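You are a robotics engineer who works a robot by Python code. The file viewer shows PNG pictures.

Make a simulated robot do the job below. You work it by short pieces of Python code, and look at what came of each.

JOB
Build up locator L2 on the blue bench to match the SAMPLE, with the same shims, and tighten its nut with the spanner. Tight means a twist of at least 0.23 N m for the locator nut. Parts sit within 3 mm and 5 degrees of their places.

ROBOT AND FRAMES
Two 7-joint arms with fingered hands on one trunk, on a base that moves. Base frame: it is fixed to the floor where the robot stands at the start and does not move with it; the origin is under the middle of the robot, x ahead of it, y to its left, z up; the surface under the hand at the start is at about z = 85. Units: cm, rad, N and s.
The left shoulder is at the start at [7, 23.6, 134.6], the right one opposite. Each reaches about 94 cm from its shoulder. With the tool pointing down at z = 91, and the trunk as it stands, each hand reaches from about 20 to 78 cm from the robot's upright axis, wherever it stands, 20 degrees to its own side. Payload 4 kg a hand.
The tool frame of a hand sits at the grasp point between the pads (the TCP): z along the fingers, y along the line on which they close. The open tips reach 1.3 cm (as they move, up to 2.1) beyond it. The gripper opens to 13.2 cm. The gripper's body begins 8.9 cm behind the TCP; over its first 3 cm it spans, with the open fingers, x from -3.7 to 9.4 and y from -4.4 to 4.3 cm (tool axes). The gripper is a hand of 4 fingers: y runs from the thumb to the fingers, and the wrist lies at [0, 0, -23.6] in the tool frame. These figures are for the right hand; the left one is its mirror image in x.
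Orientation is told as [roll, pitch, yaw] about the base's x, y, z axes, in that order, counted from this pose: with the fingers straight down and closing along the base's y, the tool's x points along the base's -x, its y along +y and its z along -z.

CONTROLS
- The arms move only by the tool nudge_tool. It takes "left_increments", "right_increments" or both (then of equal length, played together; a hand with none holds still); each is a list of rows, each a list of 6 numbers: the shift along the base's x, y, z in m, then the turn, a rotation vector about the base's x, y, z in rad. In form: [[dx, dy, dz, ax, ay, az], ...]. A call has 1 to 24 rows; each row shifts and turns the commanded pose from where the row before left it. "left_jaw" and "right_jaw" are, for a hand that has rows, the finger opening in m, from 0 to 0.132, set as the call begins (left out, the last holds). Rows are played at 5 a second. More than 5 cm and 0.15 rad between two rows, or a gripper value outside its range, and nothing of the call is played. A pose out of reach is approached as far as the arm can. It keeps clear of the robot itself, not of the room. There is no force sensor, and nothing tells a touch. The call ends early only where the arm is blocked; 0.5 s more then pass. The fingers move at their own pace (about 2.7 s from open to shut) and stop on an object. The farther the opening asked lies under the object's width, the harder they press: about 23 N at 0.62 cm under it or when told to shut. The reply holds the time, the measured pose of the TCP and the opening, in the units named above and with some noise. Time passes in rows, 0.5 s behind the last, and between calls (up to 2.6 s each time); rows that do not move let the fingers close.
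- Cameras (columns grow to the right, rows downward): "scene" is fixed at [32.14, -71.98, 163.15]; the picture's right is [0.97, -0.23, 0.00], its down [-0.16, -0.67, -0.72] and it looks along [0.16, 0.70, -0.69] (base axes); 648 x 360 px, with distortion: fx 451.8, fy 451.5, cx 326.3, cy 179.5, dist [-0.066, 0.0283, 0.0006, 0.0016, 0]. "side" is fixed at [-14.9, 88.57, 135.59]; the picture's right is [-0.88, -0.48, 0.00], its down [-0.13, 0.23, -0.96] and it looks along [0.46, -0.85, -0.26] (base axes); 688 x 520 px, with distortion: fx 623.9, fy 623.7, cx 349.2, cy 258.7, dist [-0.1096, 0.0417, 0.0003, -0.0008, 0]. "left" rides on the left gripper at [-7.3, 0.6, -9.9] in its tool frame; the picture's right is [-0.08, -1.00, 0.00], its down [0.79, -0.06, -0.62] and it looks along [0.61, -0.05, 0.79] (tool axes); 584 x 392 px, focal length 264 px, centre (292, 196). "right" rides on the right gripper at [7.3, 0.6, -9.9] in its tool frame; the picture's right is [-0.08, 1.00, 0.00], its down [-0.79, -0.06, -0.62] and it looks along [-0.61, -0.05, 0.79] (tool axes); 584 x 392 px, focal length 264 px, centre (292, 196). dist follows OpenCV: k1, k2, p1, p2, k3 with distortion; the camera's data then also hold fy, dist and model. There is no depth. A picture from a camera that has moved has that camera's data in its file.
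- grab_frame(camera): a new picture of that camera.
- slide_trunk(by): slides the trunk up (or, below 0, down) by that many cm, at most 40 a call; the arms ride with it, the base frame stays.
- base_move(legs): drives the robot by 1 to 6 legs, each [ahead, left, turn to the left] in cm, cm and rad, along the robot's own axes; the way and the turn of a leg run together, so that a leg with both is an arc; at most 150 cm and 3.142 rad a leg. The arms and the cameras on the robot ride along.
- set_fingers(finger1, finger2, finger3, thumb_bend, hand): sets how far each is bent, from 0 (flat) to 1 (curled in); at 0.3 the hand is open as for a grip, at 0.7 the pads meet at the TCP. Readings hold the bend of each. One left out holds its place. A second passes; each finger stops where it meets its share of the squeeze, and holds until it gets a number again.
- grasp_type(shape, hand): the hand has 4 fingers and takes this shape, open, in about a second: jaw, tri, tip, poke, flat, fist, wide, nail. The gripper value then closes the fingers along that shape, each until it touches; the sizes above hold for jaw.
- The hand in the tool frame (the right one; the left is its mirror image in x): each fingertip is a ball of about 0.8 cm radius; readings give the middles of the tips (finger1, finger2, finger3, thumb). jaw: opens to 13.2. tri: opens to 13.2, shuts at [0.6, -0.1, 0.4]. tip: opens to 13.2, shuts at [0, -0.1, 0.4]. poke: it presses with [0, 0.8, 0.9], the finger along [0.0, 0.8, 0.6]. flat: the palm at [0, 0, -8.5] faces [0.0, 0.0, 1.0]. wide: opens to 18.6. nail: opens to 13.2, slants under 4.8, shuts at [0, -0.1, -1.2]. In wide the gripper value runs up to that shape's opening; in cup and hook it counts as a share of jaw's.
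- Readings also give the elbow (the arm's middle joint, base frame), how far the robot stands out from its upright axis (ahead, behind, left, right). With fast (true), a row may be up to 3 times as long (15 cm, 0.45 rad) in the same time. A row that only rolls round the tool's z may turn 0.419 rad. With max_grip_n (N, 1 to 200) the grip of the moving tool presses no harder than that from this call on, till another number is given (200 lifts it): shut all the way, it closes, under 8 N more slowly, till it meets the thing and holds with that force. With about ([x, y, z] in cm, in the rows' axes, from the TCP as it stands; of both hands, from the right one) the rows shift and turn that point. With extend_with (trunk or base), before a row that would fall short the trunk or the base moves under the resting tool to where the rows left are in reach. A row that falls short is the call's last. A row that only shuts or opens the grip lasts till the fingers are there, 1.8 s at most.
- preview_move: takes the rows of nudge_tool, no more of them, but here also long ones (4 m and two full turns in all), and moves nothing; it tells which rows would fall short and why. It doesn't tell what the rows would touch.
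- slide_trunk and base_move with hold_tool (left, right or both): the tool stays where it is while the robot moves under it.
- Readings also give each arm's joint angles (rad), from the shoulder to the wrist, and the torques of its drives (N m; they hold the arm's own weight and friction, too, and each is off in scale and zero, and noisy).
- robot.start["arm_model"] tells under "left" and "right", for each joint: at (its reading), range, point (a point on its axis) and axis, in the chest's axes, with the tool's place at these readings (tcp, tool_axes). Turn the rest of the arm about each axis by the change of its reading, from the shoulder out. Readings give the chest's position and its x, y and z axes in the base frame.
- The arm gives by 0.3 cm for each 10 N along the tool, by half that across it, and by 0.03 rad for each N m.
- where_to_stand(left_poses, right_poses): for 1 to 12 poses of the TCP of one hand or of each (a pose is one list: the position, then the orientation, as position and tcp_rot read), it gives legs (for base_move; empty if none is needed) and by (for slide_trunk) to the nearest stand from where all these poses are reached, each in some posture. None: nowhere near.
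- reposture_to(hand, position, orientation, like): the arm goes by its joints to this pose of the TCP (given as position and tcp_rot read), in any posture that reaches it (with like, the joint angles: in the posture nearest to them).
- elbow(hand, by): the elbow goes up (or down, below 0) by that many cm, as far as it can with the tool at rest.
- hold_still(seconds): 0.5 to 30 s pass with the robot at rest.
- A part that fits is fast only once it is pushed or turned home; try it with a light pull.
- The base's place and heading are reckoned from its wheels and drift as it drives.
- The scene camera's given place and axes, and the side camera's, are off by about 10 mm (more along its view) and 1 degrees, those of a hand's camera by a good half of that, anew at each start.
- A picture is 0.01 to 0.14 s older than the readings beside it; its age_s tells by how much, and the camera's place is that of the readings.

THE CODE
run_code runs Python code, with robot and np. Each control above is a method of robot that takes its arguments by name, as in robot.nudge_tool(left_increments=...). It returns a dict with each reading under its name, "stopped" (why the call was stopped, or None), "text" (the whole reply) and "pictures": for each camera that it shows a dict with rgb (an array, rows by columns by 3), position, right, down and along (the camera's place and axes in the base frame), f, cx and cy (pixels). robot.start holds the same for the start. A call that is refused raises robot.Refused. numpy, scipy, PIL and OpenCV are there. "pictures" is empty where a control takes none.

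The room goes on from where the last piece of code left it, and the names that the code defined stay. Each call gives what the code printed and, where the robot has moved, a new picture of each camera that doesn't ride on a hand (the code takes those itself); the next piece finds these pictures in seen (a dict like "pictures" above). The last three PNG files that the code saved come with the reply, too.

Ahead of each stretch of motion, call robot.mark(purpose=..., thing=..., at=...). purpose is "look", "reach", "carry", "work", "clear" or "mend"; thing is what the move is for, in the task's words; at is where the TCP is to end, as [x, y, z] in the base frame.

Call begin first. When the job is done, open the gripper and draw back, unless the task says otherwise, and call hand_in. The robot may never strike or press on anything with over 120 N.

Request:
begin()

```text
The code runs in /workdir/runs/start0.
time_s: 0.0
left_position: [47.28, 11.2, 123.47]
left_tcp_rot: [-0.001, 0.002, 0.0]
left_grip_width: 13.22
left_shape: jaw
left_bend: [0.3, 0.3, 0.3, 0.3]
left_fingertips: [[-2.31, 7.42, 0.52], [-0.01, 7.35, 0.5], [2.3, 7.37, 0.44], [0.0, -7.6, 0.43]]
left_joint angles: [2.335, 0.457, -1.925, 1.895, -1.363, 0.641, -1.758]
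left_joint torques: [17.73, -0.77, 6.0, -4.48, 0.13, 0.09, -0.15]
left_elbow: [31.25, 36.29, 156.16]
right_position: [43.57, -28.4, 122.4]
right_tcp_rot: [0.0, 0.0, -0.001]
right_grip_width: 13.2
right_shape: jaw
right_bend: [0.3, 0.3, 0.3, 0.3]
right_fingertips: [[2.24, 7.36, 0.58], [-0.05, 7.38, 0.58], [-2.28, 7.42, 0.6], [0.01, -7.51, 0.42]]
right_joint angles: [-0.412, 2.372, 0.691, 2.122, -1.234, 0.656, 1.11]
right_joint torques: [12.25, 7.22, 5.94, -6.09, 0.16, 0.06, 0.06]
right_elbow: [19.36, -46.2, 157.57]
trunk travel left (down, up): [-82.5, 11.5]
robot x, y, heading: [-0.33, -0.0, 0.003]
stands out: [57.3, 28.8, 43.4, 54.6]
chest position: [0.38, -0.08, 134.42]
chest axes: [[1.0, 0.0, -0.0031], [0.0, 1.0, 0.0006], [0.0031, -0.0006, 1.0]]
at 0 s; pictures: scene, side
```

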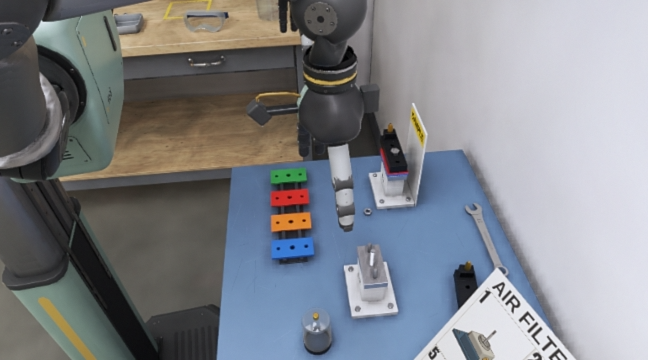

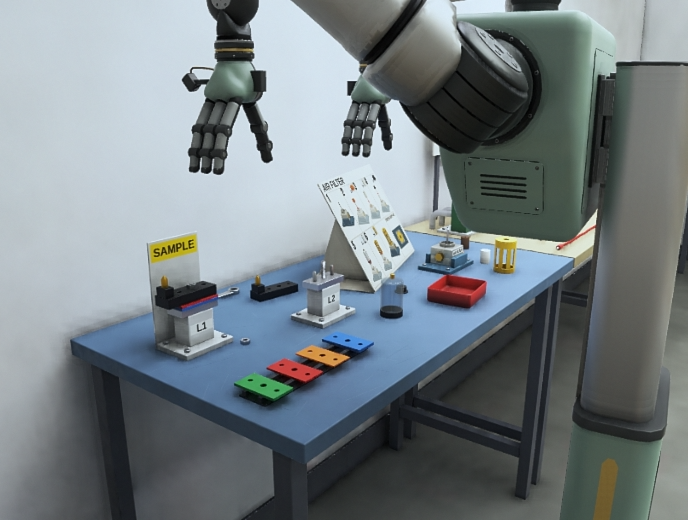

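```python
from PIL import Image
import cv2, os
print(robot.start.keys())
pics={}
for c in ['scene','side','left','right']:
    r=robot.grab_frame(camera=c)
    p=r['pictures'][c]; pics[c]=p
    print(c,{k:v for k,v in p.items() if k!='rgb'})
def save(name,img,s=1,box=None):
    if box: img=img[box[1]:box[3],box[0]:box[2]]
    if s!=1: img=cv2.resize(img,None,fx=s,fy=s,interpolation=cv2.INTER_CUBIC)
    Image.fromarray(img).save(name)
save('left.png',pics['left']['rgb'],2)
save('right.png',pics['right']['rgb'],2)
save('side.png',pics['side']['rgb'],4,(130,220,430,420))
print(robot.start['arm_model'])
```

```text
dict_keys(['stopped', 'text', 'time_s', 'left_position', 'left_tcp_rot', 'left_grip_width', 'left_shape', 'left_bend', 'left_fingertips', 'left_joint angles', 'left_joint torques', 'left_elbow', 'right_position', 'right_tcp_rot', 'right_grip_width', 'right_shape', 'right_bend', 'right_fingertips', 'right_joint angles', 'right_joint torques', 'right_elbow', 'trunk travel left (down, up)', 'robot x, y, heading', 'stands out', 'chest position', 'chest axes', 'pictures', 'arm_model'])
scene {'position': array([ 32.14, -71.98, 163.15]), 'right': array([ 0.9736, -0.2281,  0.    ]), 'down': array([-0.1581, -0.6748, -0.7209]), 'along': array([ 0.1645,  0.7019, -0.693 ]), 'f': 451.8, 'cx': 326.3, 'cy': 179.5, 'fy': 451.5, 'dist': array([-0.066 ,  0.0283,  0.0006,  0.0016,  0.    ]), 'model': 'radial', 'age_s': 0.04}
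side {'position': array([-14.9 ,  88.57, 135.59]), 'right': array([-0.8794, -0.4761,  0.    ]), 'down': array([-0.1252,  0.2312, -0.9648]), 'along': array([ 0.4594, -0.8484, -0.263 ]), 'f': 623.9, 'cx': 349.2, 'cy': 258.7, 'fy': 623.7, 'dist': array([-0.1096,  0.0417,  0.0003, -0.0008,  0.    ]), 'model': 'radial', 'age_s': 0.041}
left {'position': array([ 54.59,  11.8 , 133.25]), 'right': array([ 0.0775, -0.997 , -0.001 ]), 'down': array([-0.7837, -0.0615,  0.6181]), 'along': array([-0.6163, -0.0471, -0.7861]), 'f': 263.9, 'cx': 292.0, 'cy': 196.0, 'age_s': 0.049}
right {'position': array([ 36.27, -27.91, 132.12]), 'right': array([ 7.790e-02,  9.969e-01, -1.000e-04]), 'down': array([ 0.7853, -0.0613,  0.616 ]), 'along': array([ 0.6142, -0.0481, -0.7877]), 'f': 263.9, 'cx': 292.0, 'cy': 196.0, 'age_s': 0.04}
{'left': {'at': [2.3349, 0.45675, -1.92527, 1.89613, -1.36293, 0.64123, -1.75737], 'range': [[-1.15192, 2.96706], [-0.40143, 2.56563], [-2.56563, 2.56563], [0.03491, 2.51327], [-1.46608, 1.46608], [-2.00713, 2.00713], [-3.00197, 3.00197]], 'point': [[6.59, 16.31, 0.04], [6.59, 23.63, 0.03], [13.32, 28.23, 6.52], [30.72, 36.32, 21.78], [41.7, 10.5, 19.09], [46.34, 11.37, 12.83], [46.37, 11.36, 7.33]], 'axis': [[0.0, -1.0, 0.0006], [-0.6941, 0.0004, 0.7199], [-0.6461, -0.4414, -0.6226], [0.5407, 0.3111, -0.7816], [-0.7844, -0.1492, -0.602], [-0.1858, 0.9826, -0.0014], [-0.0049, 0.0005, 1.0]], 'slides': [False, False, False, False, False, False, False], 'tcp': [46.46, 11.35, -10.81], 'tool_axes': [[-1.0, -0.0003, -0.0049], [-0.0003, 1.0, -0.0006], [0.0049, -0.0005, -1.0]]}, 'right': {'at': [-0.41172, 2.37155, 0.69167, 2.12267, -1.2336, 0.65624, 1.11003], 'range': [[-1.15192, 2.96706], [-0.40143, 2.56563], [-2.56563, 2.56563], [0.03491, 2.51327], [-1.46608, 1.46608], [-2.00713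, 2.00713], [-3.00197, 3.00197]], 'point': [[6.59, -16.14, 0.06], [6.59, -23.47, 0.06], [9.56, -30.72, 6.93], [19.27, -46.2, 23.28], [38.36, -26.16, 17.94], [42.68, -28.3, 11.75], [42.72, -28.3, 6.25]], 'axis': [[0.0, -1.0, 0.0006], [-0.9177, 0.0002, 0.3974], [0.2852, -0.6958, 0.6591], [-0.3723, 0.5533, 0.7452], [0.706, -0.3524, 0.6144], [0.4454, 0.8953, 0.0018], [0.0055, -0.0008, -1.0]], 'slides': [False, False, False, False, False, False, False], 'tcp': [42.82, -28.32, -11.89], 'tool_axes': [[-1.0, 0.0008, -0.0055], [0.0008, 1.0, -0.0008], [0.0055, -0.0008, -1.0]]}}
at 0 s; pictures: left.png, right.png, side.png
```

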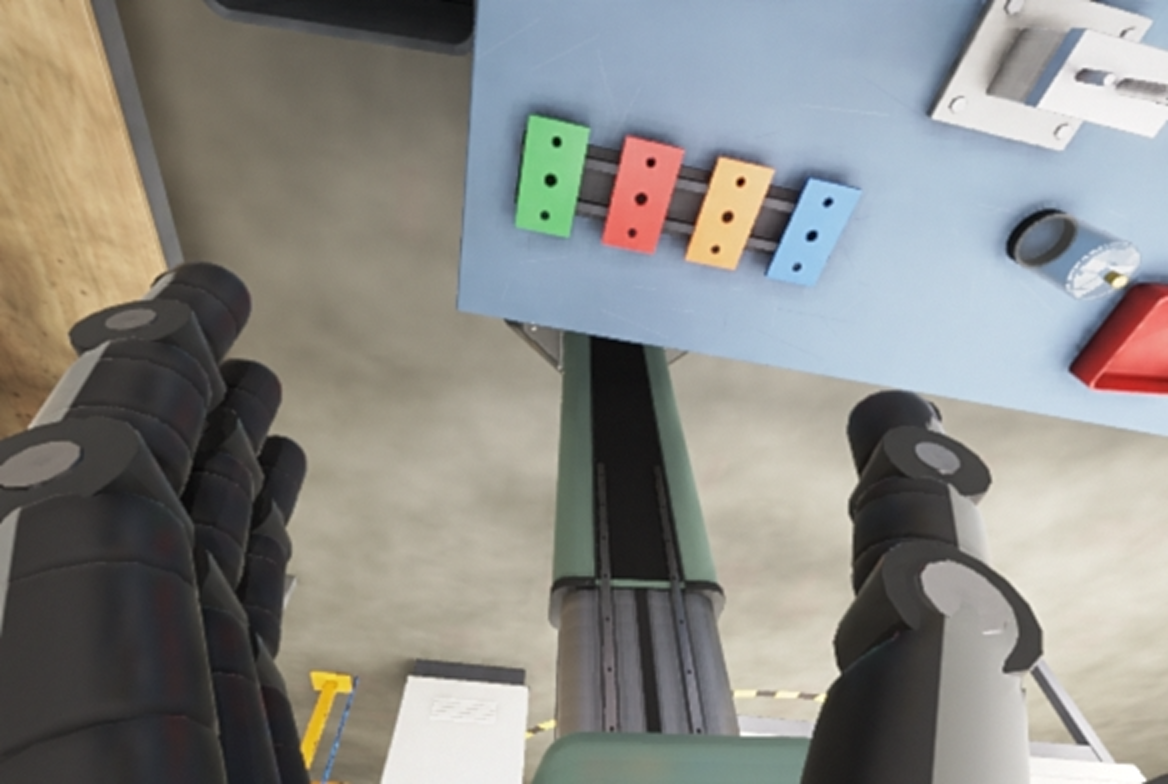

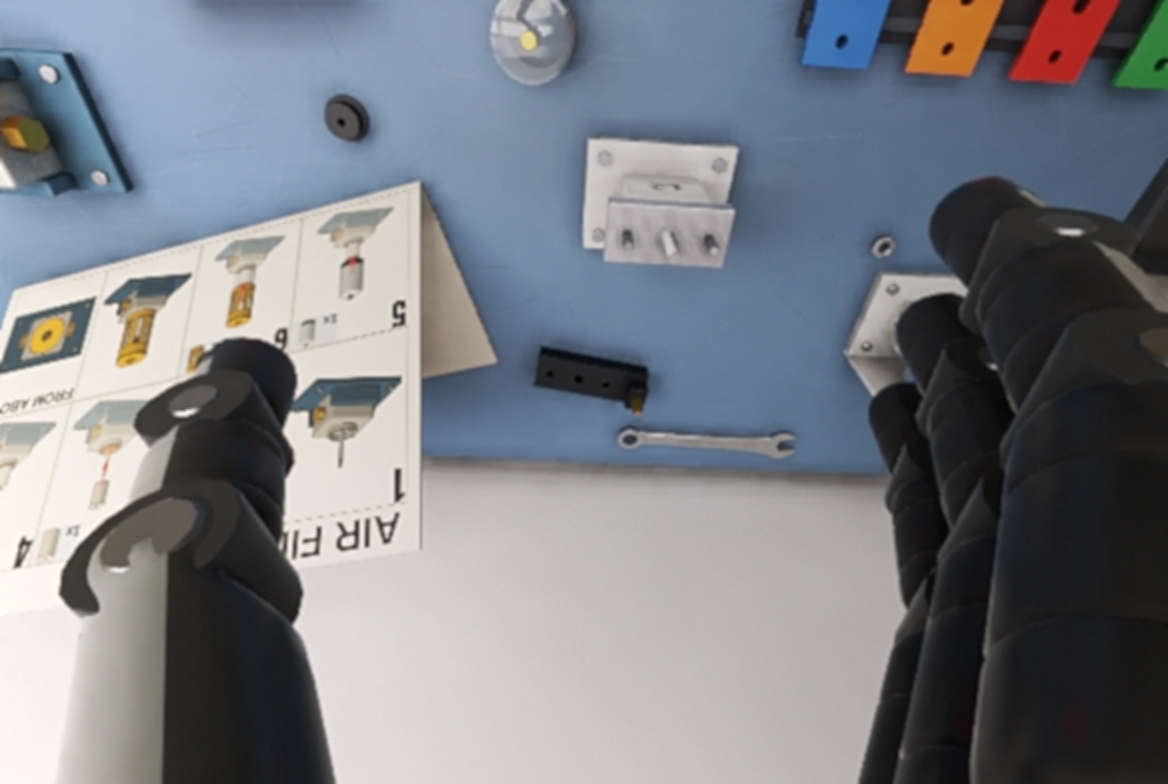

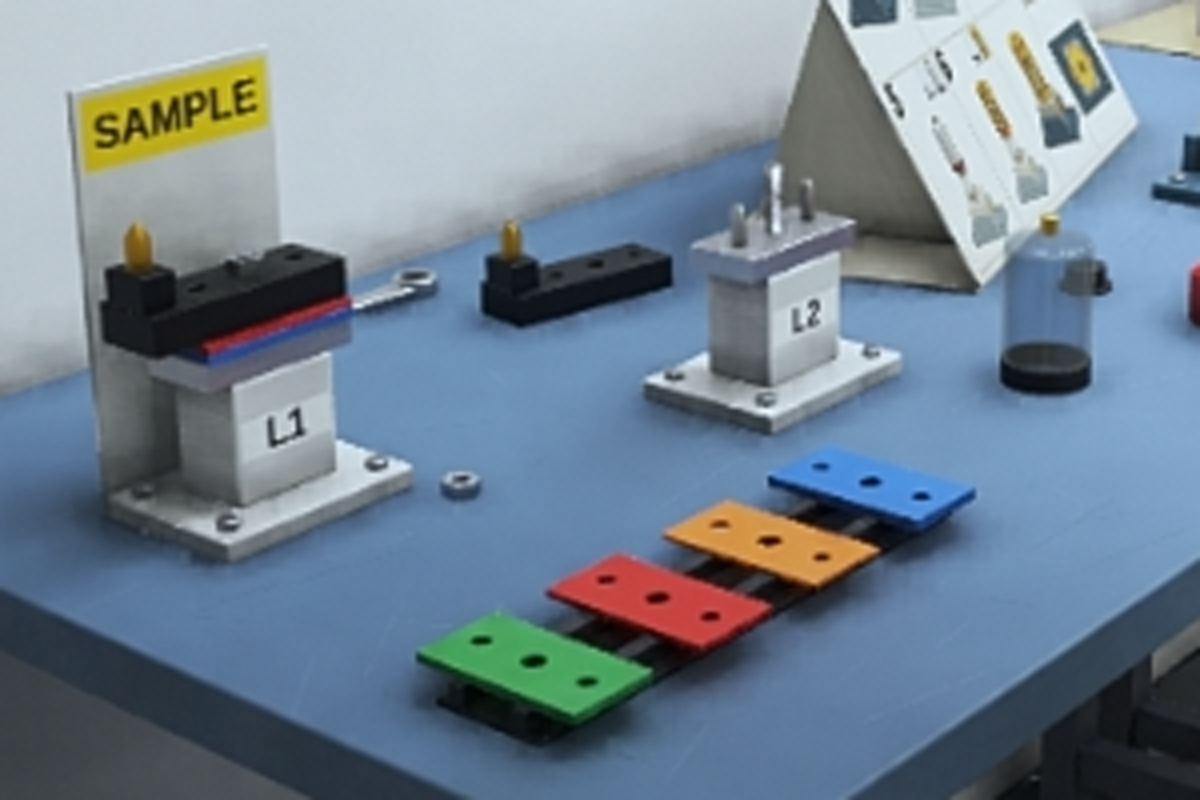

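```python
def grab(c,n=6):
    acc=[];P=[]
    for i in range(n):
        p=robot.grab_frame(camera=c)['pictures'][c]; acc.append(p['rgb'].astype(float));P.append(p)
    q=dict(P[-1]); q['rgb']=np.clip(np.mean(acc,0),0,255).astype(np.uint8)
    for k in ['position','right','down','along']:
        q[k]=np.mean([p[k] for p in P],0)
    return q
P0={c:grab(c,10) for c in ['scene','side','left','right']}
def crop(name,p,box,s=8,grid=10,gamma=1.0):
    img=p['rgb'] if isinstance(p,dict) else p
    x0,y0,x1,y1=box
    im=img[y0:y1,x0:x1]
    if gamma!=1: im=(255*(im/255.)**gamma).astype(np.uint8)
    im=cv2.resize(im,None,fx=s,fy=s,interpolation=cv2.INTER_CUBIC).copy()
    if grid:
        for x in range((x0//grid+1)*grid,x1,grid):
            X=int((x-x0+0.5)*s); cv2.line(im,(X,0),(X,8),(255,255,0),1); cv2.putText(im,str(x),(X-12,20),0,0.38,(255,255,0),1)
        for y in range((y0//grid+1)*grid,y1,grid):
            Y=int((y-y0+0.5)*s); cv2.line(im,(0,Y),(8,Y),(255,255,0),1); cv2.putText(im,str(y),(10,Y+4),0,0.38,(255,255,0),1)
    Image.fromarray(im).save(name); return im
crop('a.png',P0['side'],(140,255,260,370),9,gamma=0.8)
crop('b.png',P0['scene'],(350,95,450,225),9,gamma=0.8)
crop('c.png',P0['scene'],(255,155,415,330),6)
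```

```text
at 0 s; pictures: a.png, b.png, c.png
```

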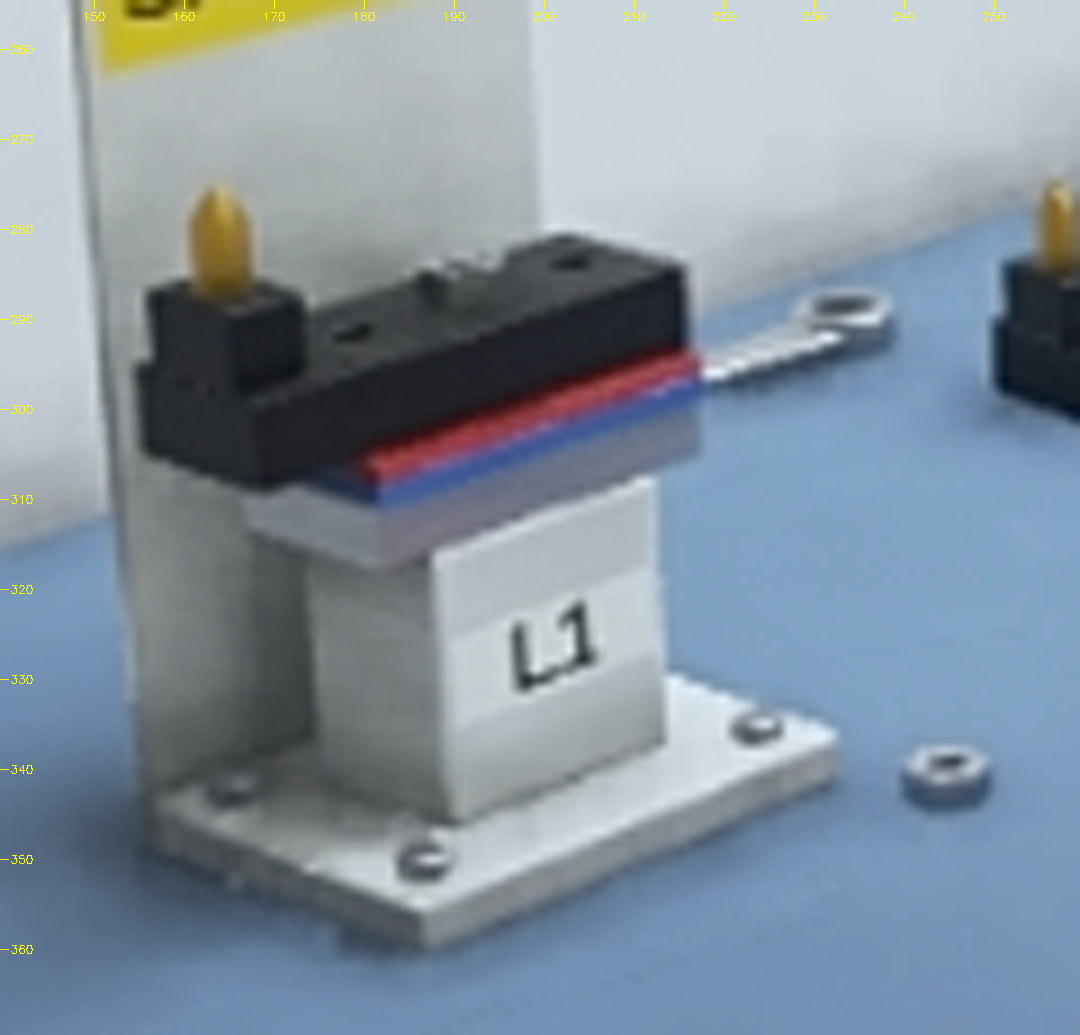

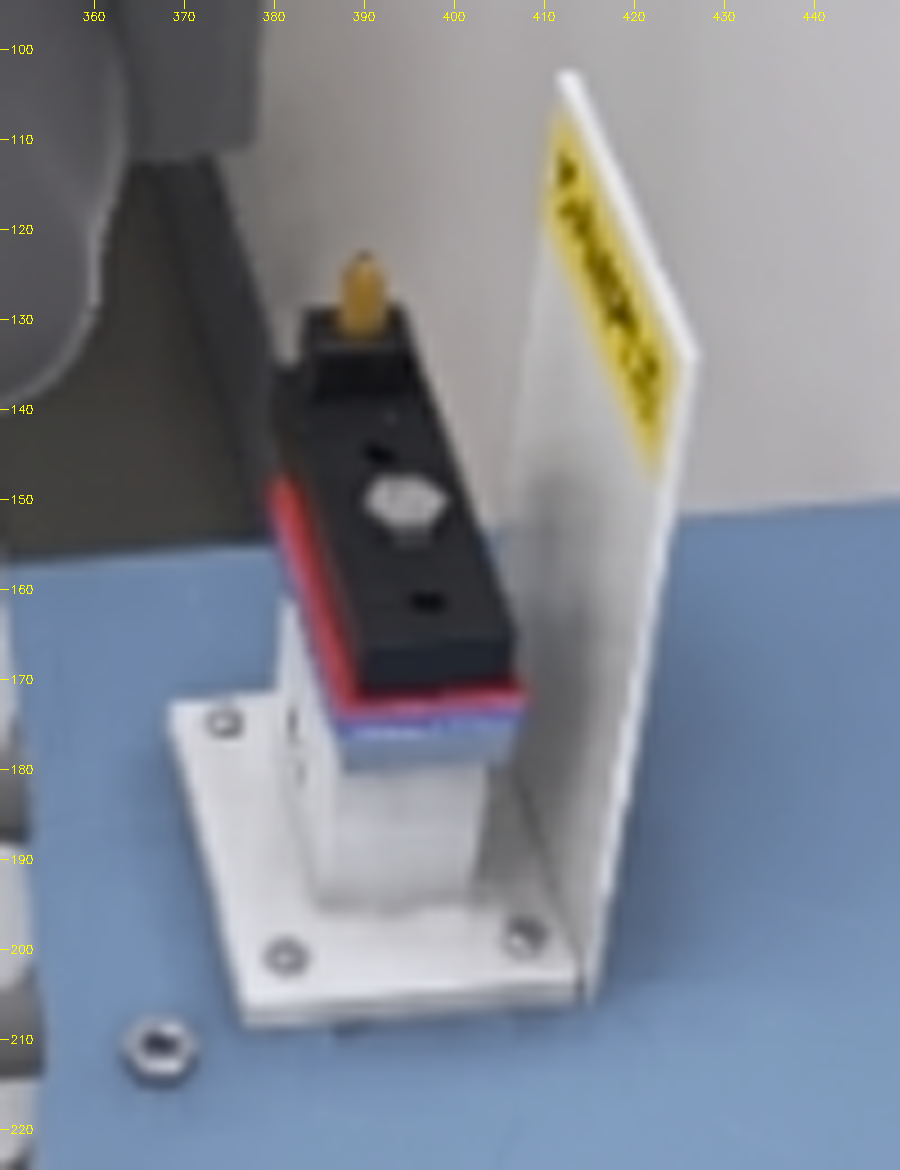

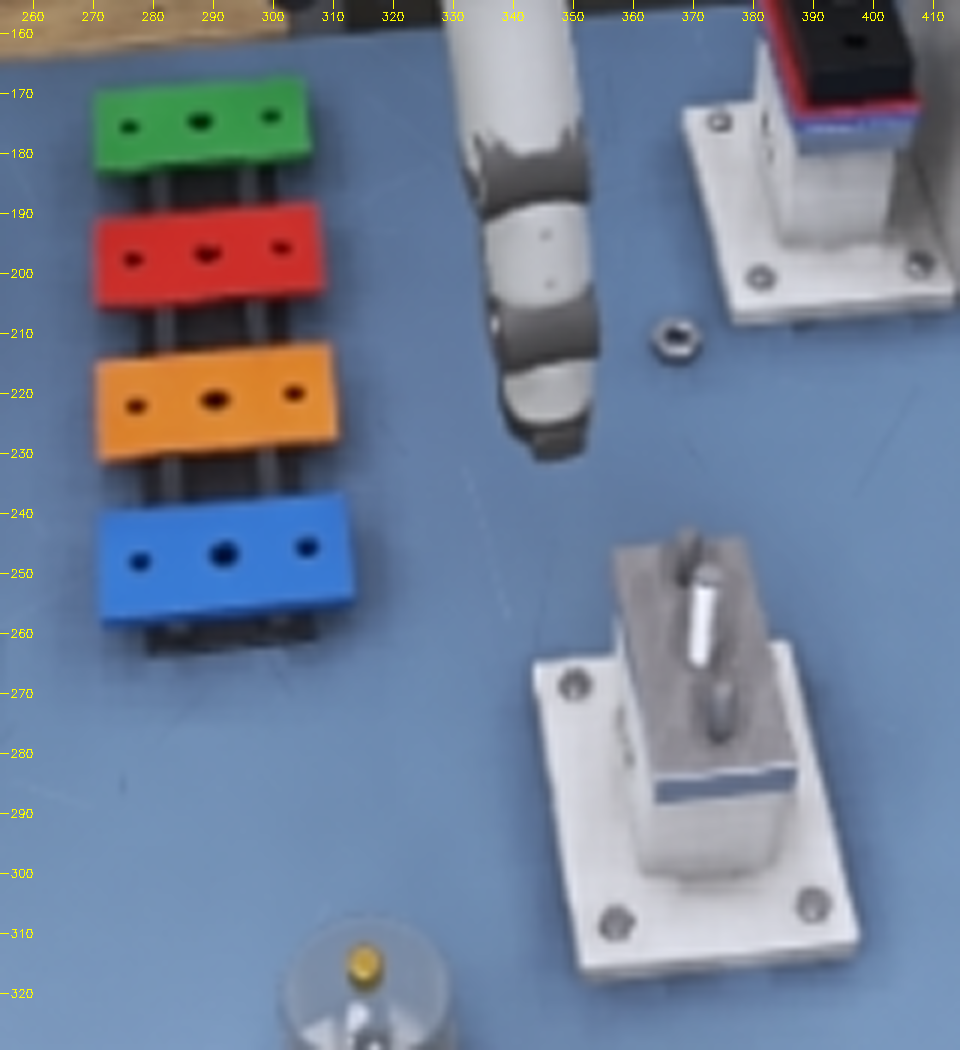

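```python
crop('a.png',P0['side'],(205,250,355,335),8,gamma=0.8)
crop('b.png',P0['right'],(255,55,465,240),6,gamma=0.8)
crop('c.png',P0['side'],(225,320,385,415),8)
```

```text
at 0 s; pictures: a.png, b.png, c.png
```

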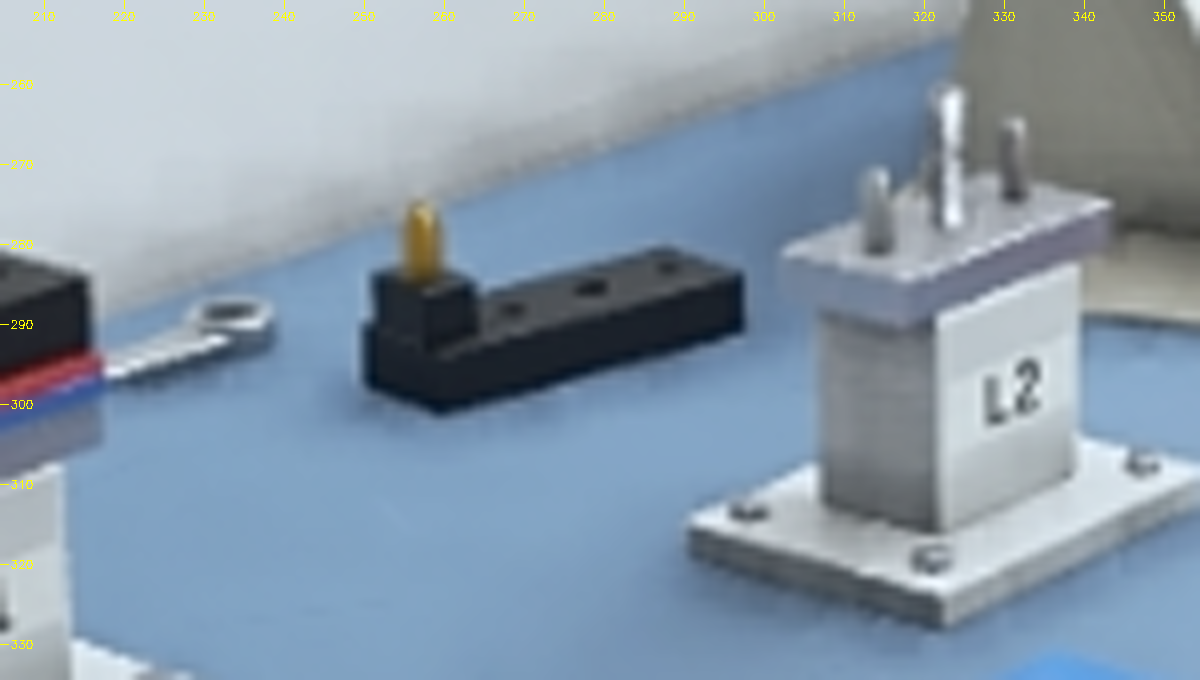

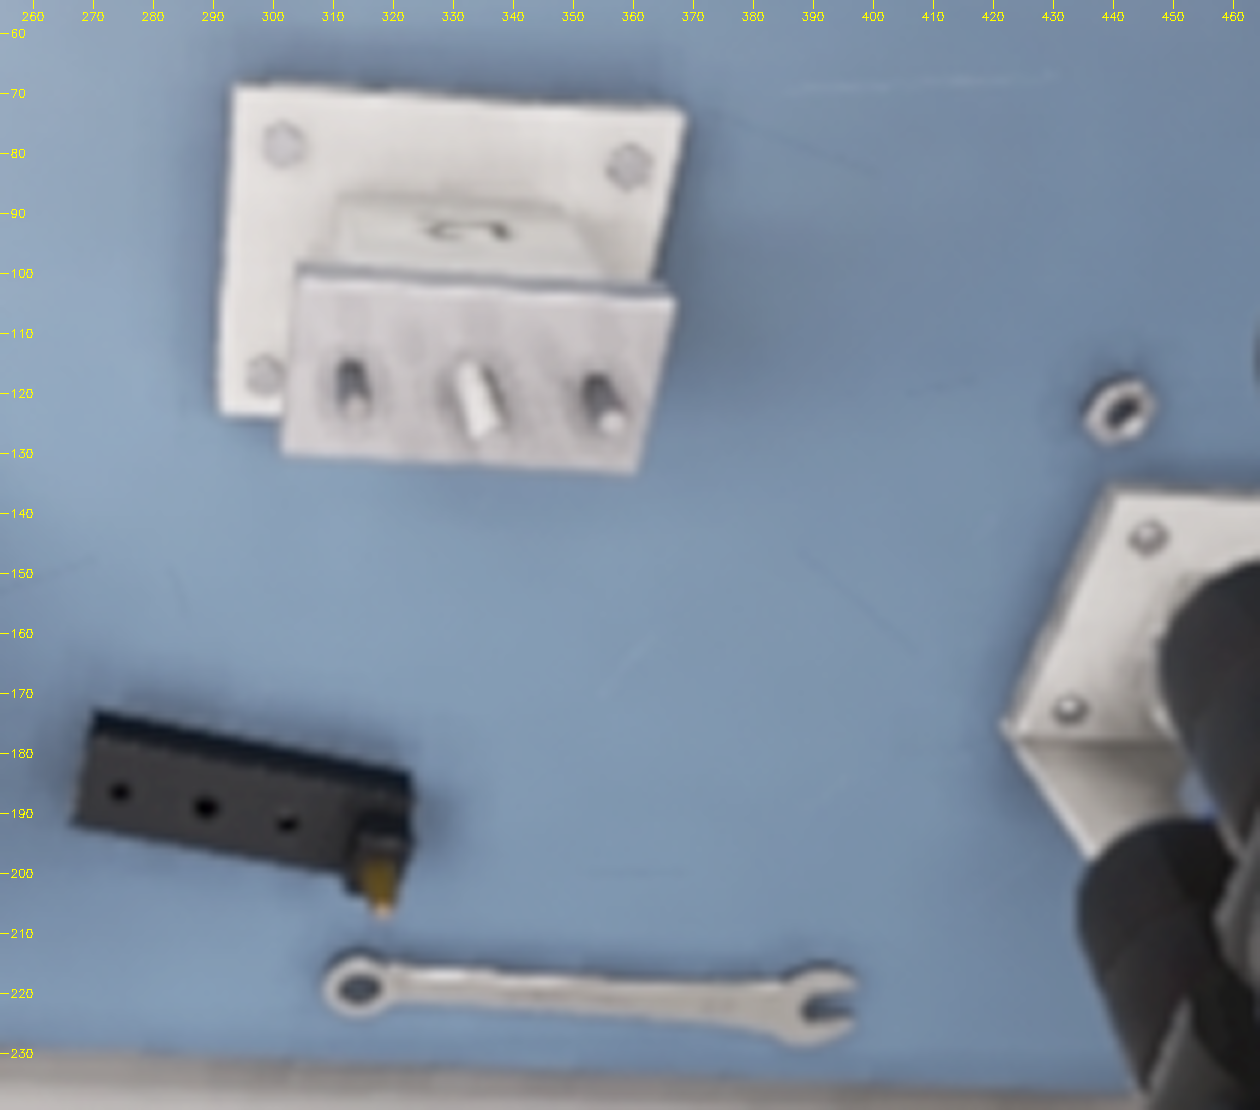

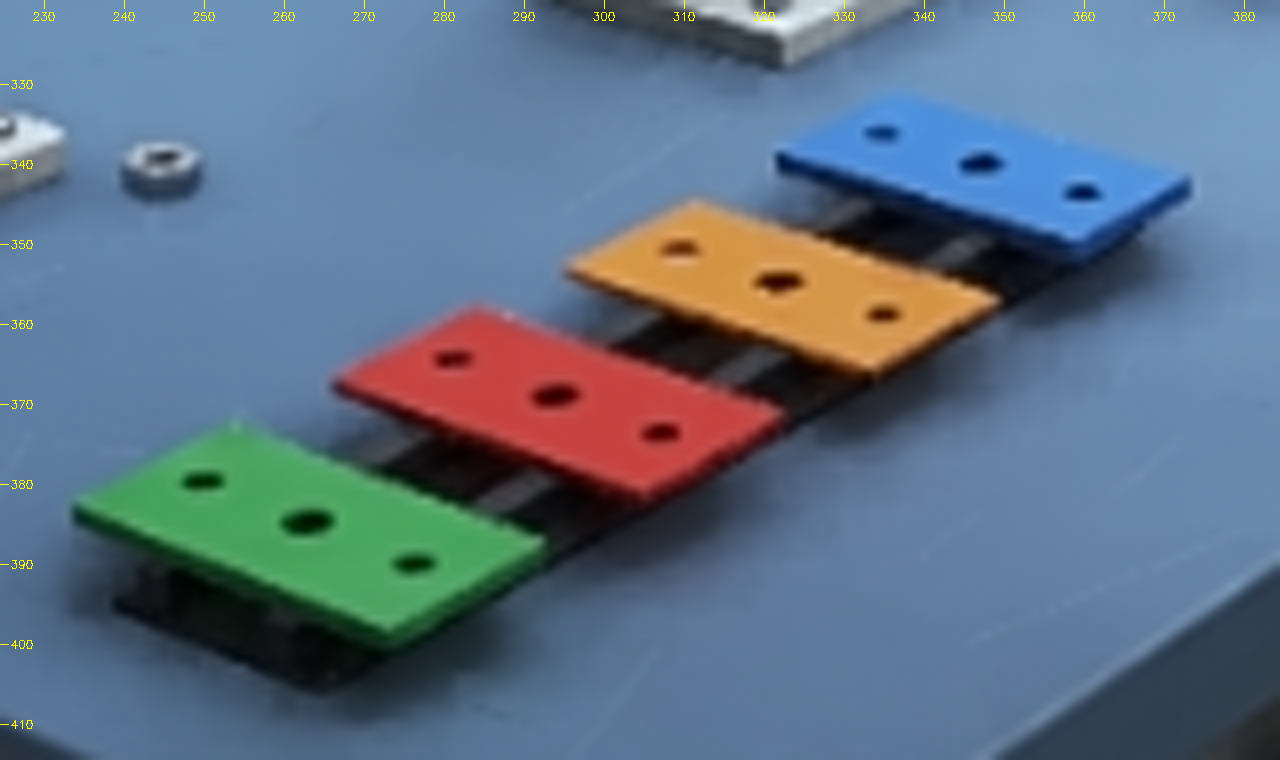

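```python
crop('a.png',P0['left'],(245,45,440,155),6)
crop('b.png',P0['left'],(455,0,584,160),7,gamma=1.2)
crop('c.png',P0['scene'],(430,190,530,320),8,gamma=0.7)
```

```text
at 0 s; pictures: a.png, b.png, c.png
```

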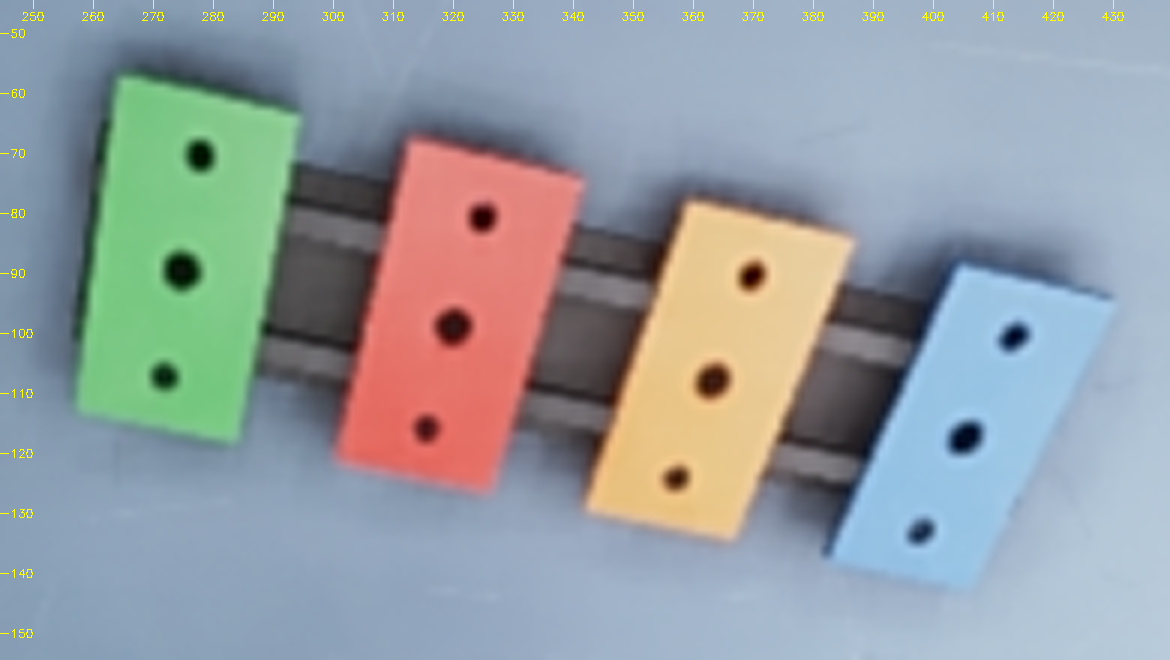

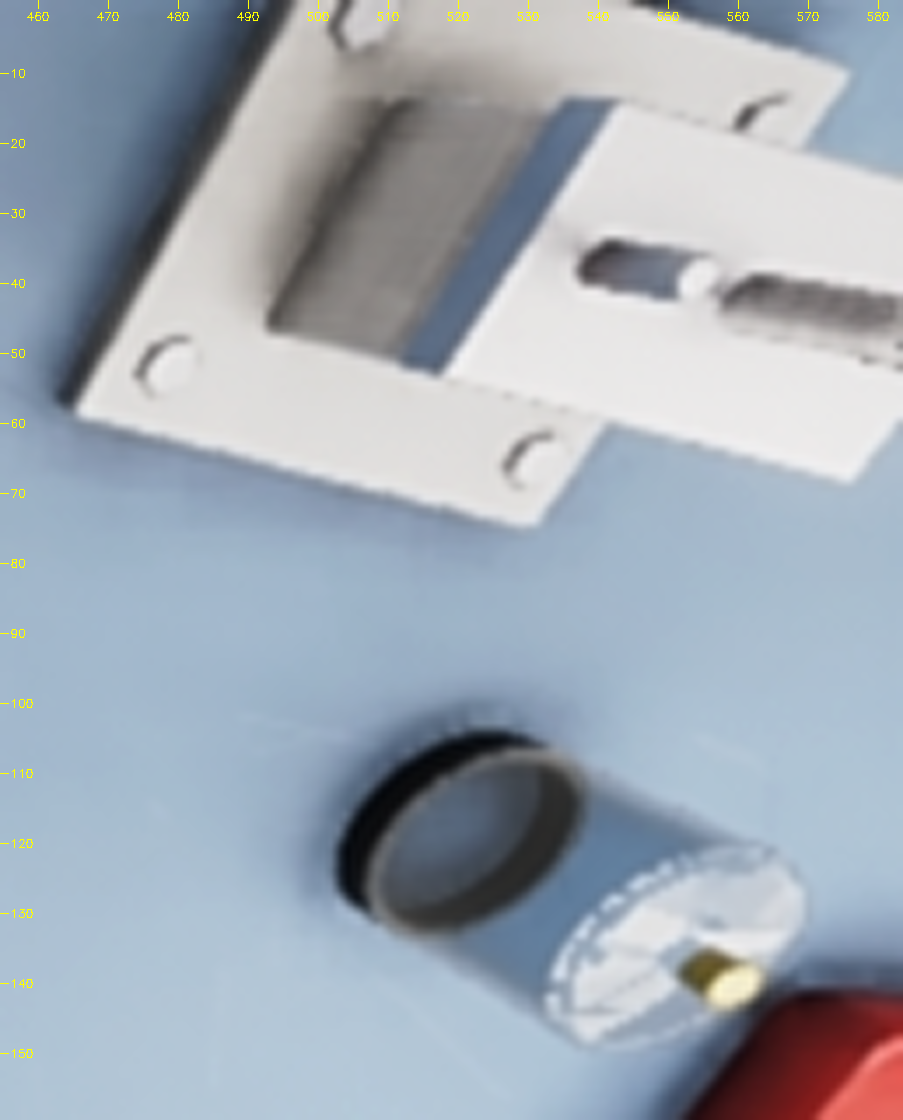

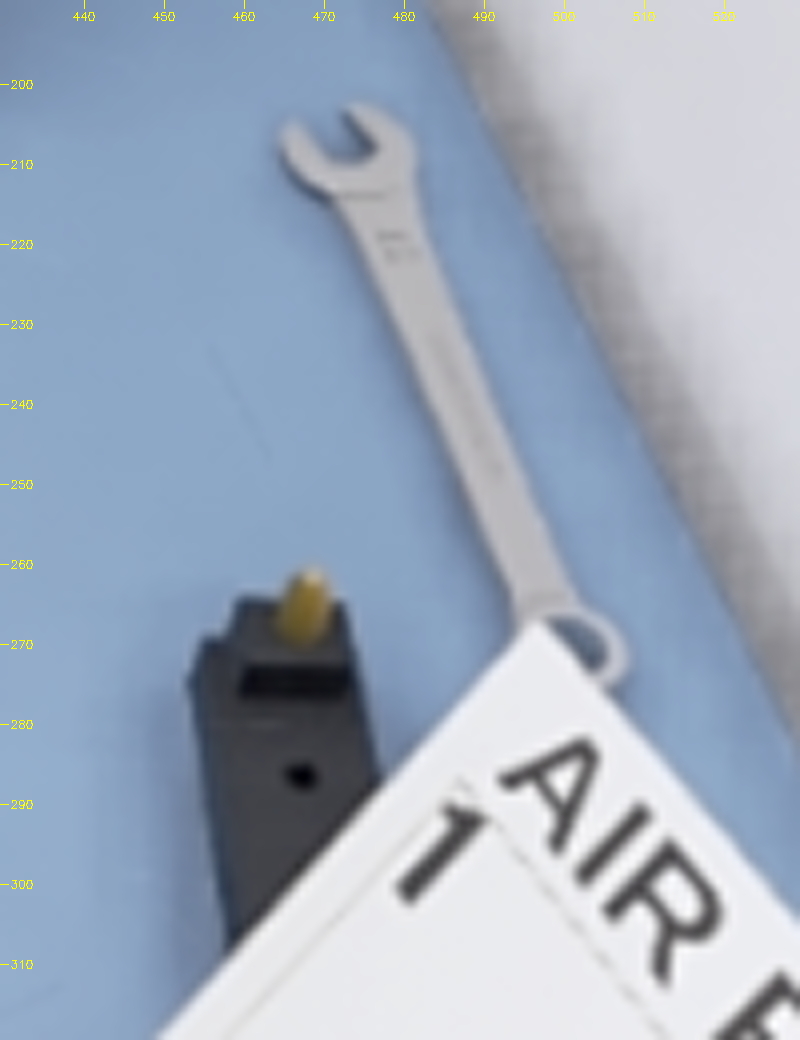

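```python
from scipy.spatial.transform import Rotation as Rot
from scipy.optimize import least_squares
np.set_printoptions(precision=3,suppress=True,linewidth=160)
def camR(p):
    R=np.array([p['right'],p['down'],p['along']],float).T
    U,_,Vt=np.linalg.svd(R); return U@Vt
CAL={c:np.zeros(6) for c in ['scene','side','left','right']}
def cam(p,c,cal=None):
    d=(CAL[c] if cal is None else cal)
    R=camR(p); return np.array(p['position'])+R@d[:3], R@Rot.from_rotvec(d[3:]).as_matrix()
def proj(p,c,X,cal=None):
    o,R=cam(p,c,cal); Y=(np.atleast_2d(X)-o)@R
    x=Y[:,0]/Y[:,2]; y=Y[:,1]/Y[:,2]
    if 'dist' in p:
        k1,k2,p1,p2,k3=p['dist']; r2=x*x+y*y; g=1+k1*r2+k2*r2*r2+k3*r2**3
        x,y=x*g+2*p1*x*y+p2*(r2+2*x*x), y*g+p1*(r2+2*y*y)+2*p2*x*y
    out=np.stack([p['f']*x+p['cx']-0.5,p.get('fy',p['f'])*y+p['cy']-0.5],1)
    return out[0] if np.ndim(X)==1 else out
def ray(p,c,uv,cal=None):
    o,R=cam(p,c,cal)
    K=np.array([[p['f'],0,p['cx']-0.5],[0,p.get('fy',p['f']),p['cy']-0.5],[0,0,1]])
    xy=cv2.undistortPoints(np.array([[uv]],float),K,np.array(p.get('dist',np.zeros(5)),float))[0,0]
    d=R@np.array([xy[0],xy[1],1]); return o,d/np.linalg.norm(d)
def onz(p,c,uv,z):
    o,d=ray(p,c,uv); return o+d*(z-o[2])/d[2]
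def tri(obs):
    A=np.zeros((3,3));b=np.zeros(3)
    for p,c,uv in obs:
        o,d=ray(p,c,uv); M=np.eye(3)-np.outer(d,d); A+=M;b+=M@o
    return np.linalg.solve(A,b)
def dark(p,uv,r=4):
    g=p['rgb'].astype(float).sum(2); u,v=uv
    for it in range(4):
        x0=int(round(u));y0=int(round(v))
        yy,xx=np.mgrid[y0-r-2:y0+r+3,x0-r-2:x0+r+3]
        w=g[yy,xx]; d=np.hypot(xx-u,yy-v)
        bg=np.median(w[(d>r-0.5)&(d<r+1)]); mn=w[d<r].min()
        a=np.clip((bg-w)/(bg-mn)-0.25,0,0.5)*(d<r)
        u=(a*xx).sum()/a.sum(); v=(a*yy).sum()/a.sum()
    return np.array([u,v])
def cc(box0,s,X,Y): return np.array([box0[0]+X/s-0.5,box0[1]+Y/s-0.5])
OBS=[] # (name, picture, cam, uv, sigma)
def add(n,p,c,uv,sg=0.5): OBS.append((n,p,c,np.array(uv,float),sg))
# shim holes: f = far (+x), c = centre, n = near
H={'scene':((255,155),6,{'g':[(271,117),(200,121),(129,127)],'r':[(281,248),(207,254),(133,259)],'o':[(294,393),(215,399),(136,406)],'b':[(307,547),(224,554),(140,561)]}),
'side':((225,320),8,{'g':[(202,481),(308,521),(414,564)],'r':[(453,358),(555,395),(660,432)],'o':[(680,248),(779,281),(883,314)],'b':[(882,133),(981,163),(1082,192)]}),
'left':((245,45),6,{'g':[(200,155),(182,271),(164,376)],'r':[(483,217),(453,326),(426,428)],'o':[(752,275),(713,381),(676,478)],'b':[(1014,336),(965,437),(921,531)]})}
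for c,(b,s,D) in H.items():
    for k,v in D.items():
        for j,n in enumerate('fcn'):
            uv=dark(P0[c],cc(b,s,*v[j]),4 if (j==1 or c=='left') else 3)
            add(k+n,P0[c],c,uv,0.25)
for n,uv in [('bf',(420.5,20.3)),('of',(473.5,23.8)),('rf',(527,27.5))]:
    add(n,P0['right'],'right',dark(P0['right'],uv,5),0.25)
# L2 corners: n/f near/far x ; l/r = +y/-y
S=lambda X,Y:cc((255,155),6,X,Y); D_=lambda X,Y:cc((205,250),8,X,Y); R_=lambda X,Y:cc((255,55),6,X,Y); L_=lambda X,Y:cc((455,0),7,X,Y)
for n,uv in dict(Tnl=S(612,548),Tfl=S(745,538),Tfr=S(797,765),Tnr=S(654,777),Bnl=S(533,662),Bfl=S(791,642),Bfr=S(860,936),Bnr=S(581,967),nut=S(677,336)).items(): add(n,P0['scene'],'scene',uv)
for n,uv in dict(Tfl=D_(781,250),Tnl=D_(908,279),Tnr=D_(1114,203),Bfl=D_(686,522),Bnl=D_(945,597),stud=D_(947,87),pl=D_(876,168),pr=D_(1014,118),kl=D_(512,310),kc=D_(591,288),kr=D_(668,267),ktip=D_(423,200),ring=D_(230,311)).items(): add(n,P0['side'],'side',uv)
for n,uv in dict(Tnr=R_(298,276),Tnl=R_(676,298),Tfl=R_(637,474),Tfr=R_(281,455),Bnr=R_(234,86),Bnl=R_(686,112),Bfr=R_(218,414),stud=R_(484,428),pl=R_(612,423),pr=R_(356,408),kl=R_(287,824),kc=R_(206,807),kr=R_(120,792),ktip=R_(382,912),ring=R_(359,988),nut=R_(1122,412)).items(): add(n,P0['right'],'right',uv)
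for n,uv in dict(Tfl=L_(622,101),Tnl=L_(441,375),Tnr=L_(853,484),Bnl=L_(75,413),Bnr=L_(537,528),Bfr=L_(851,72),pl=L_(703,279)).items(): add(n,P0['left'],'left',uv)
add('nut',P0['side'],'side',cc((225,320),8,162,157))
add('kl',P0['scene'],'scene',cc((430,190),8,301,776)); add('ktip',P0['scene'],'scene',cc((430,190),8,313,572))
add('stud',P0['scene'],'scene',S(708,573)); add('pl',P0['scene'],'scene',S(689,535),0.8)
add('jaw',P0['scene'],'scene',cc((430,190),8,352,166),1); add('jaw',P0['right'],'right',R_(801,1008),1)
# L1 base corners
add('Cnr',P0['scene'],'scene',cc((350,95),9,243,1008)); add('Cnl',P0['scene'],'scene',cc((350,95),9,166,703))
add('Cnr',P0['side'],'side',cc((140,255),9,840,735)); add('Cnl',P0['side'],'side',cc((140,255),9,428,912)); add('Cnr',P0['right'],'right',R_(1115,490))
add('Stip',P0['scene'],'scene',cc((350,95),9,364,258)); add('Stip',P0['side'],'side',cc((140,255),9,218,186))
add('cardl',P0['scene'],'scene',cc((350,95),9,566,72),1); add('cardr',P0['scene'],'scene',cc((350,95),9,692,352),1)
add('cardl',P0['side'],'side',cc((130,220),4,70,92),1); add('cardr',P0['side'],'side',cc((130,220),4,267,46),1)
def BA(extra=None,verbose=True):
    global PT
    names=sorted({o[0] for o in OBS if sum(q[0]==o[0] for q in OBS)>1})
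    cams=list(CAL)
    X0=np.array([tri([(o[1],o[2],o[3]) for o in OBS if o[0]==n]) for n in names])
    def res(x):
        cal={c:x[6*i:6*i+6] for i,c in enumerate(cams)}; X=dict(zip(names,x[24:].reshape(-1,3)))
        r=[]
        for n,p,c,uv,sg in OBS:
            if n in X: r.append((proj(p,c,X[n],cal[c])-uv)/sg)
        for c in cams:
            k=1 if c in('scene','side') else 0.55
            r.append(cal[c]/(k*np.array([.6,.6,1.0,.012,.012,.012])))
        for grp in (['Tnl','Tfl','Tfr','Tnr'],['Bnl','Bfl','Bfr','Bnr','Cnr','Cnl'],['kl','kc','kr'],['gf','gc','gn'],['rf','rc','rn'],['of','oc','on'],['bf','bc','bn']):
            z=np.array([X[g][2] for g in grp]); r.append((z-z.mean())/0.02)
        if extra: r.append(extra(X,cal))
        return np.concatenate(r)
    x0=np.concatenate([np.concatenate([CAL[c] for c in cams]),X0.ravel()])
    s=least_squares(res,x0,loss='soft_l1',f_scale=2)
    for i,c in enumerate(cams): CAL[c]=s.x[6*i:6*i+6]
    PT=dict(zip(names,s.x[24:].reshape(-1,3)))
    if verbose:
        print('cost',s.cost,CAL)
        for n in names: print(n,PT[n],[(o[2],np.round(proj(o[1],o[2],PT[n])-o[3],1).tolist()) for o in OBS if o[0]==n])
BA()
```

```text
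cost 28.902586345586457 {'scene': array([ 0.294, -0.608, -0.206,  0.025, -0.01 ,  0.016]), 'side': array([ 0.294,  0.23 , -0.342, -0.008, -0.001, -0.005]), 'left': array([ 0.085,  0.092,  0.349,  0.015, -0.005,  0.01 ]), 'right': array([ 0.025,  0.08 ,  0.326,  0.001,  0.001, -0.   ])}
Bfl [ 56.988 -17.718  86.609] [('scene', [-0.1, 0.0]), ('side', [-0.1, -0.3])]
Bfr [ 55.304 -29.381  86.612] [('scene', [-0.2, 0.1]), ('right', [0.3, -0.6]), ('left', [0.3, -0.3])]
Bnl [ 48.008 -16.367  86.611] [('scene', [-0.0, 0.2]), ('side', [-0.5, -0.2]), ('right', [-0.1, 0.2]), ('left', [-0.2, 0.4])]
Bnr [ 46.419 -28.299  86.613] [('scene', [0.2, 0.2]), ('right', [0.1, -0.0]), ('left', [-0.1, 0.0])]
Cnl [61.608 10.012 86.614] [('scene', [-0.1, 0.4]), ('side', [-0.2, 0.2])]
Cnr [60.082 -1.899 86.608] [('scene', [0.3, 0.1]), ('side', [0.7, -0.0]), ('right', [0.5, 0.4])]
Stip [ 66.229   9.664 101.594] [('scene', [-0.0, 0.0]), ('side', [-0.0, -0.0])]
Tfl [ 54.46  -18.767  94.481] [('scene', [-0.0, -0.4]), ('side', [-0.2, -0.0]), ('right', [-0.3, -0.5]), ('left', [0.1, -0.1])]
Tfr [ 53.27  -27.674  94.482] [('scene', [0.5, -0.1]), ('right', [0.0, -0.4])]
Tnl [ 50.139 -18.169  94.479] [('scene', [0.1, -0.1]), ('side', [-0.4, 0.2]), ('right', [-0.0, 0.2]), ('left', [0.1, 0.5])]
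Tnr [ 48.903 -27.076  94.483] [('scene', [0.3, 0.2]), ('side', [-0.5, -0.4]), ('right', [-0.2, -0.0]), ('left', [-0.4, 0.1])]
bc [38.33  -9.65  87.485] [('scene', [-0.0, -0.0]), ('side', [0.0, -0.1]), ('left', [-0.0, -0.1])]
bf [ 41.31  -10.062  87.488] [('scene', [0.0, -0.1]), ('side', [0.1, -0.0]), ('left', [-0.0, -0.1]), ('right', [-0.0, -0.0])]
bn [35.344 -9.261 87.491] [('scene', [-0.0, 0.0]), ('side', [0.0, 0.0]), ('left', [-0.0, -0.1])]
cardl [ 70.848   8.789 107.048] [('scene', [-0.1, 0.2]), ('side', [-0.1, -0.2])]
cardr [ 69.291  -2.99  107.027] [('scene', [-0.2, 0.3]), ('side', [-0.2, -0.2])]
gc [41.507 13.587 87.428] [('scene', [-0.0, 0.1]), ('side', [-0.0, -0.2]), ('left', [-0.1, 0.0])]
gf [44.499 13.169 87.437] [('scene', [0.0, 0.1]), ('side', [-0.0, 0.1]), ('left', [0.0, 0.0])]
gn [38.538 14.004 87.433] [('scene', [-0.0, 0.2]), ('side', [-0.0, -0.1]), ('left', [-0.1, 0.0])]
jaw [82.022 -8.264 86.119] [('scene', [0.1, -0.3]), ('right', [-0.1, -0.2])]
kc [ 69.303 -30.963  87.49 ] [('side', [-0.1, 0.0]), ('right', [-0.1, -0.1])]
kl [ 70.253 -28.174  87.489] [('side', [-0.0, -0.2]), ('right', [-0.0, -0.1]), ('scene', [0.0, -0.1])]
kr [ 68.426 -33.881  87.49 ] [('side', [-0.1, 0.0]), ('right', [-0.1, -0.1])]
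ktip [ 71.153 -25.166  91.584] [('side', [0.1, 0.1]), ('right', [0.0, 0.2]), ('scene', [-0.1, 0.0])]
nut [57.591 -2.319 86.326] [('scene', [-0.2, 0.0]), ('right', [-0.0, 0.1]), ('side', [-0.0, 0.0])]
oc [39.388 -1.907 87.201] [('scene', [0.0, -0.1]), ('side', [0.1, 0.0]), ('left', [0.0, -0.0])]
of [42.359 -2.324 87.202] [('scene', [-0.0, -0.2]), ('side', [-0.1, 0.1]), ('left', [0.1, 0.1]), ('right', [-0.1, -0.0])]
on [36.393 -1.515 87.203] [('scene', [0.0, -0.1]), ('side', [0.0, 0.1]), ('left', [0.1, 0.0])]
pl [ 52.123 -19.97   96.756] [('side', [-0.0, 0.2]), ('right', [-0.1, 0.1]), ('left', [0.0, 0.1]), ('scene', [0.3, -0.4])]
pr [ 51.272 -25.901  96.812] [('side', [0.1, 0.0]), ('right', [0.0, 0.0])]
rc [40.458  5.838 87.306] [('scene', [-0.0, -0.1]), ('side', [0.1, -0.0]), ('left', [0.0, -0.0])]
rf [43.421  5.439 87.31 ] [('scene', [0.1, -0.1]), ('side', [0.1, 0.0]), ('left', [-0.1, -0.0]), ('right', [-0.0, -0.0])]
ring [ 79.22  -25.782  86.607] [('side', [0.1, 0.1]), ('right', [0.0, 0.1])]
rn [37.48   6.241 87.312] [('scene', [-0.1, 0.1]), ('side', [-0.0, 0.0]), ('left', [0.0, -0.1])]
stud [ 51.524 -23.064  98.353] [('side', [0.8, 0.1]), ('right', [0.7, 1.5]), ('scene', [-0.5, 1.0])]
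at 0 s; pictures: none, as the robot has not moved
```

```python
sc,sd,rt,lf=P0['scene'],P0['side'],P0['right'],P0['left']
A=lambda X,Y:cc((140,255),9,X,Y); B=lambda X,Y:cc((350,95),9,X,Y)
print('sample holes',tri([(sd,'side',A(351,332)),(sc,'scene',B(378,453))]),tri([(sd,'side',A(571,262)),(sc,'scene',B(428,601))]))
print('sample nut',tri([(sd,'side',A(462,266)),(sc,'scene',B(405,500))]))
def vert(p,c,uv,xy):
    zs=np.arange(80,112,0.01); P=proj(p,c,np.c_[np.full(len(zs),xy[0]),np.full(len(zs),xy[1]),zs]); i=np.argmin(np.linalg.norm(P-uv,axis=1)); return round(zs[i],2),round(np.linalg.norm(P[i]-uv),2)
print('bench under L1 corner',vert(sd,'side',A(428,950),PT['Cnl']),' L2',vert(sd,'side',D_(945,629),PT['Bnl']))
ctr=(PT['Tnl']+PT['Tfl']+PT['Tfr']+PT['Tnr'])/4; print(ctr)
print('stud top',vert(sd,'side',D_(947,87),ctr),vert(sc,'scene',S(708,573),ctr))
print('card corner',tri([(sc,'scene',cc((430,190),8,538,619)),(rt,'right',(210,274.5))]))
crop('a.png',sd,(60,160,420,470),3,grid=20)
crop('b.png',sc,(220,100,560,360),3,grid=20)
crop('c.png',rt,(130,0,584,290),2,grid=20)
```

```text
sample holes [65.854  6.558 97.585] [65.047  0.567 97.576]
sample nut [65.434  3.607 98.322]
bench under L1 corner (np.float64(85.79), np.float64(0.15))  L2 (np.float64(85.65), np.float64(0.44))
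[ 51.693 -22.921  94.481]
stud top (np.float64(98.39), np.float64(0.16)) (np.float64(98.43), np.float64(0.17))
card corner [ 63.666 -40.207 111.956]
at 0 s; pictures: a.png, b.png, c.png
```

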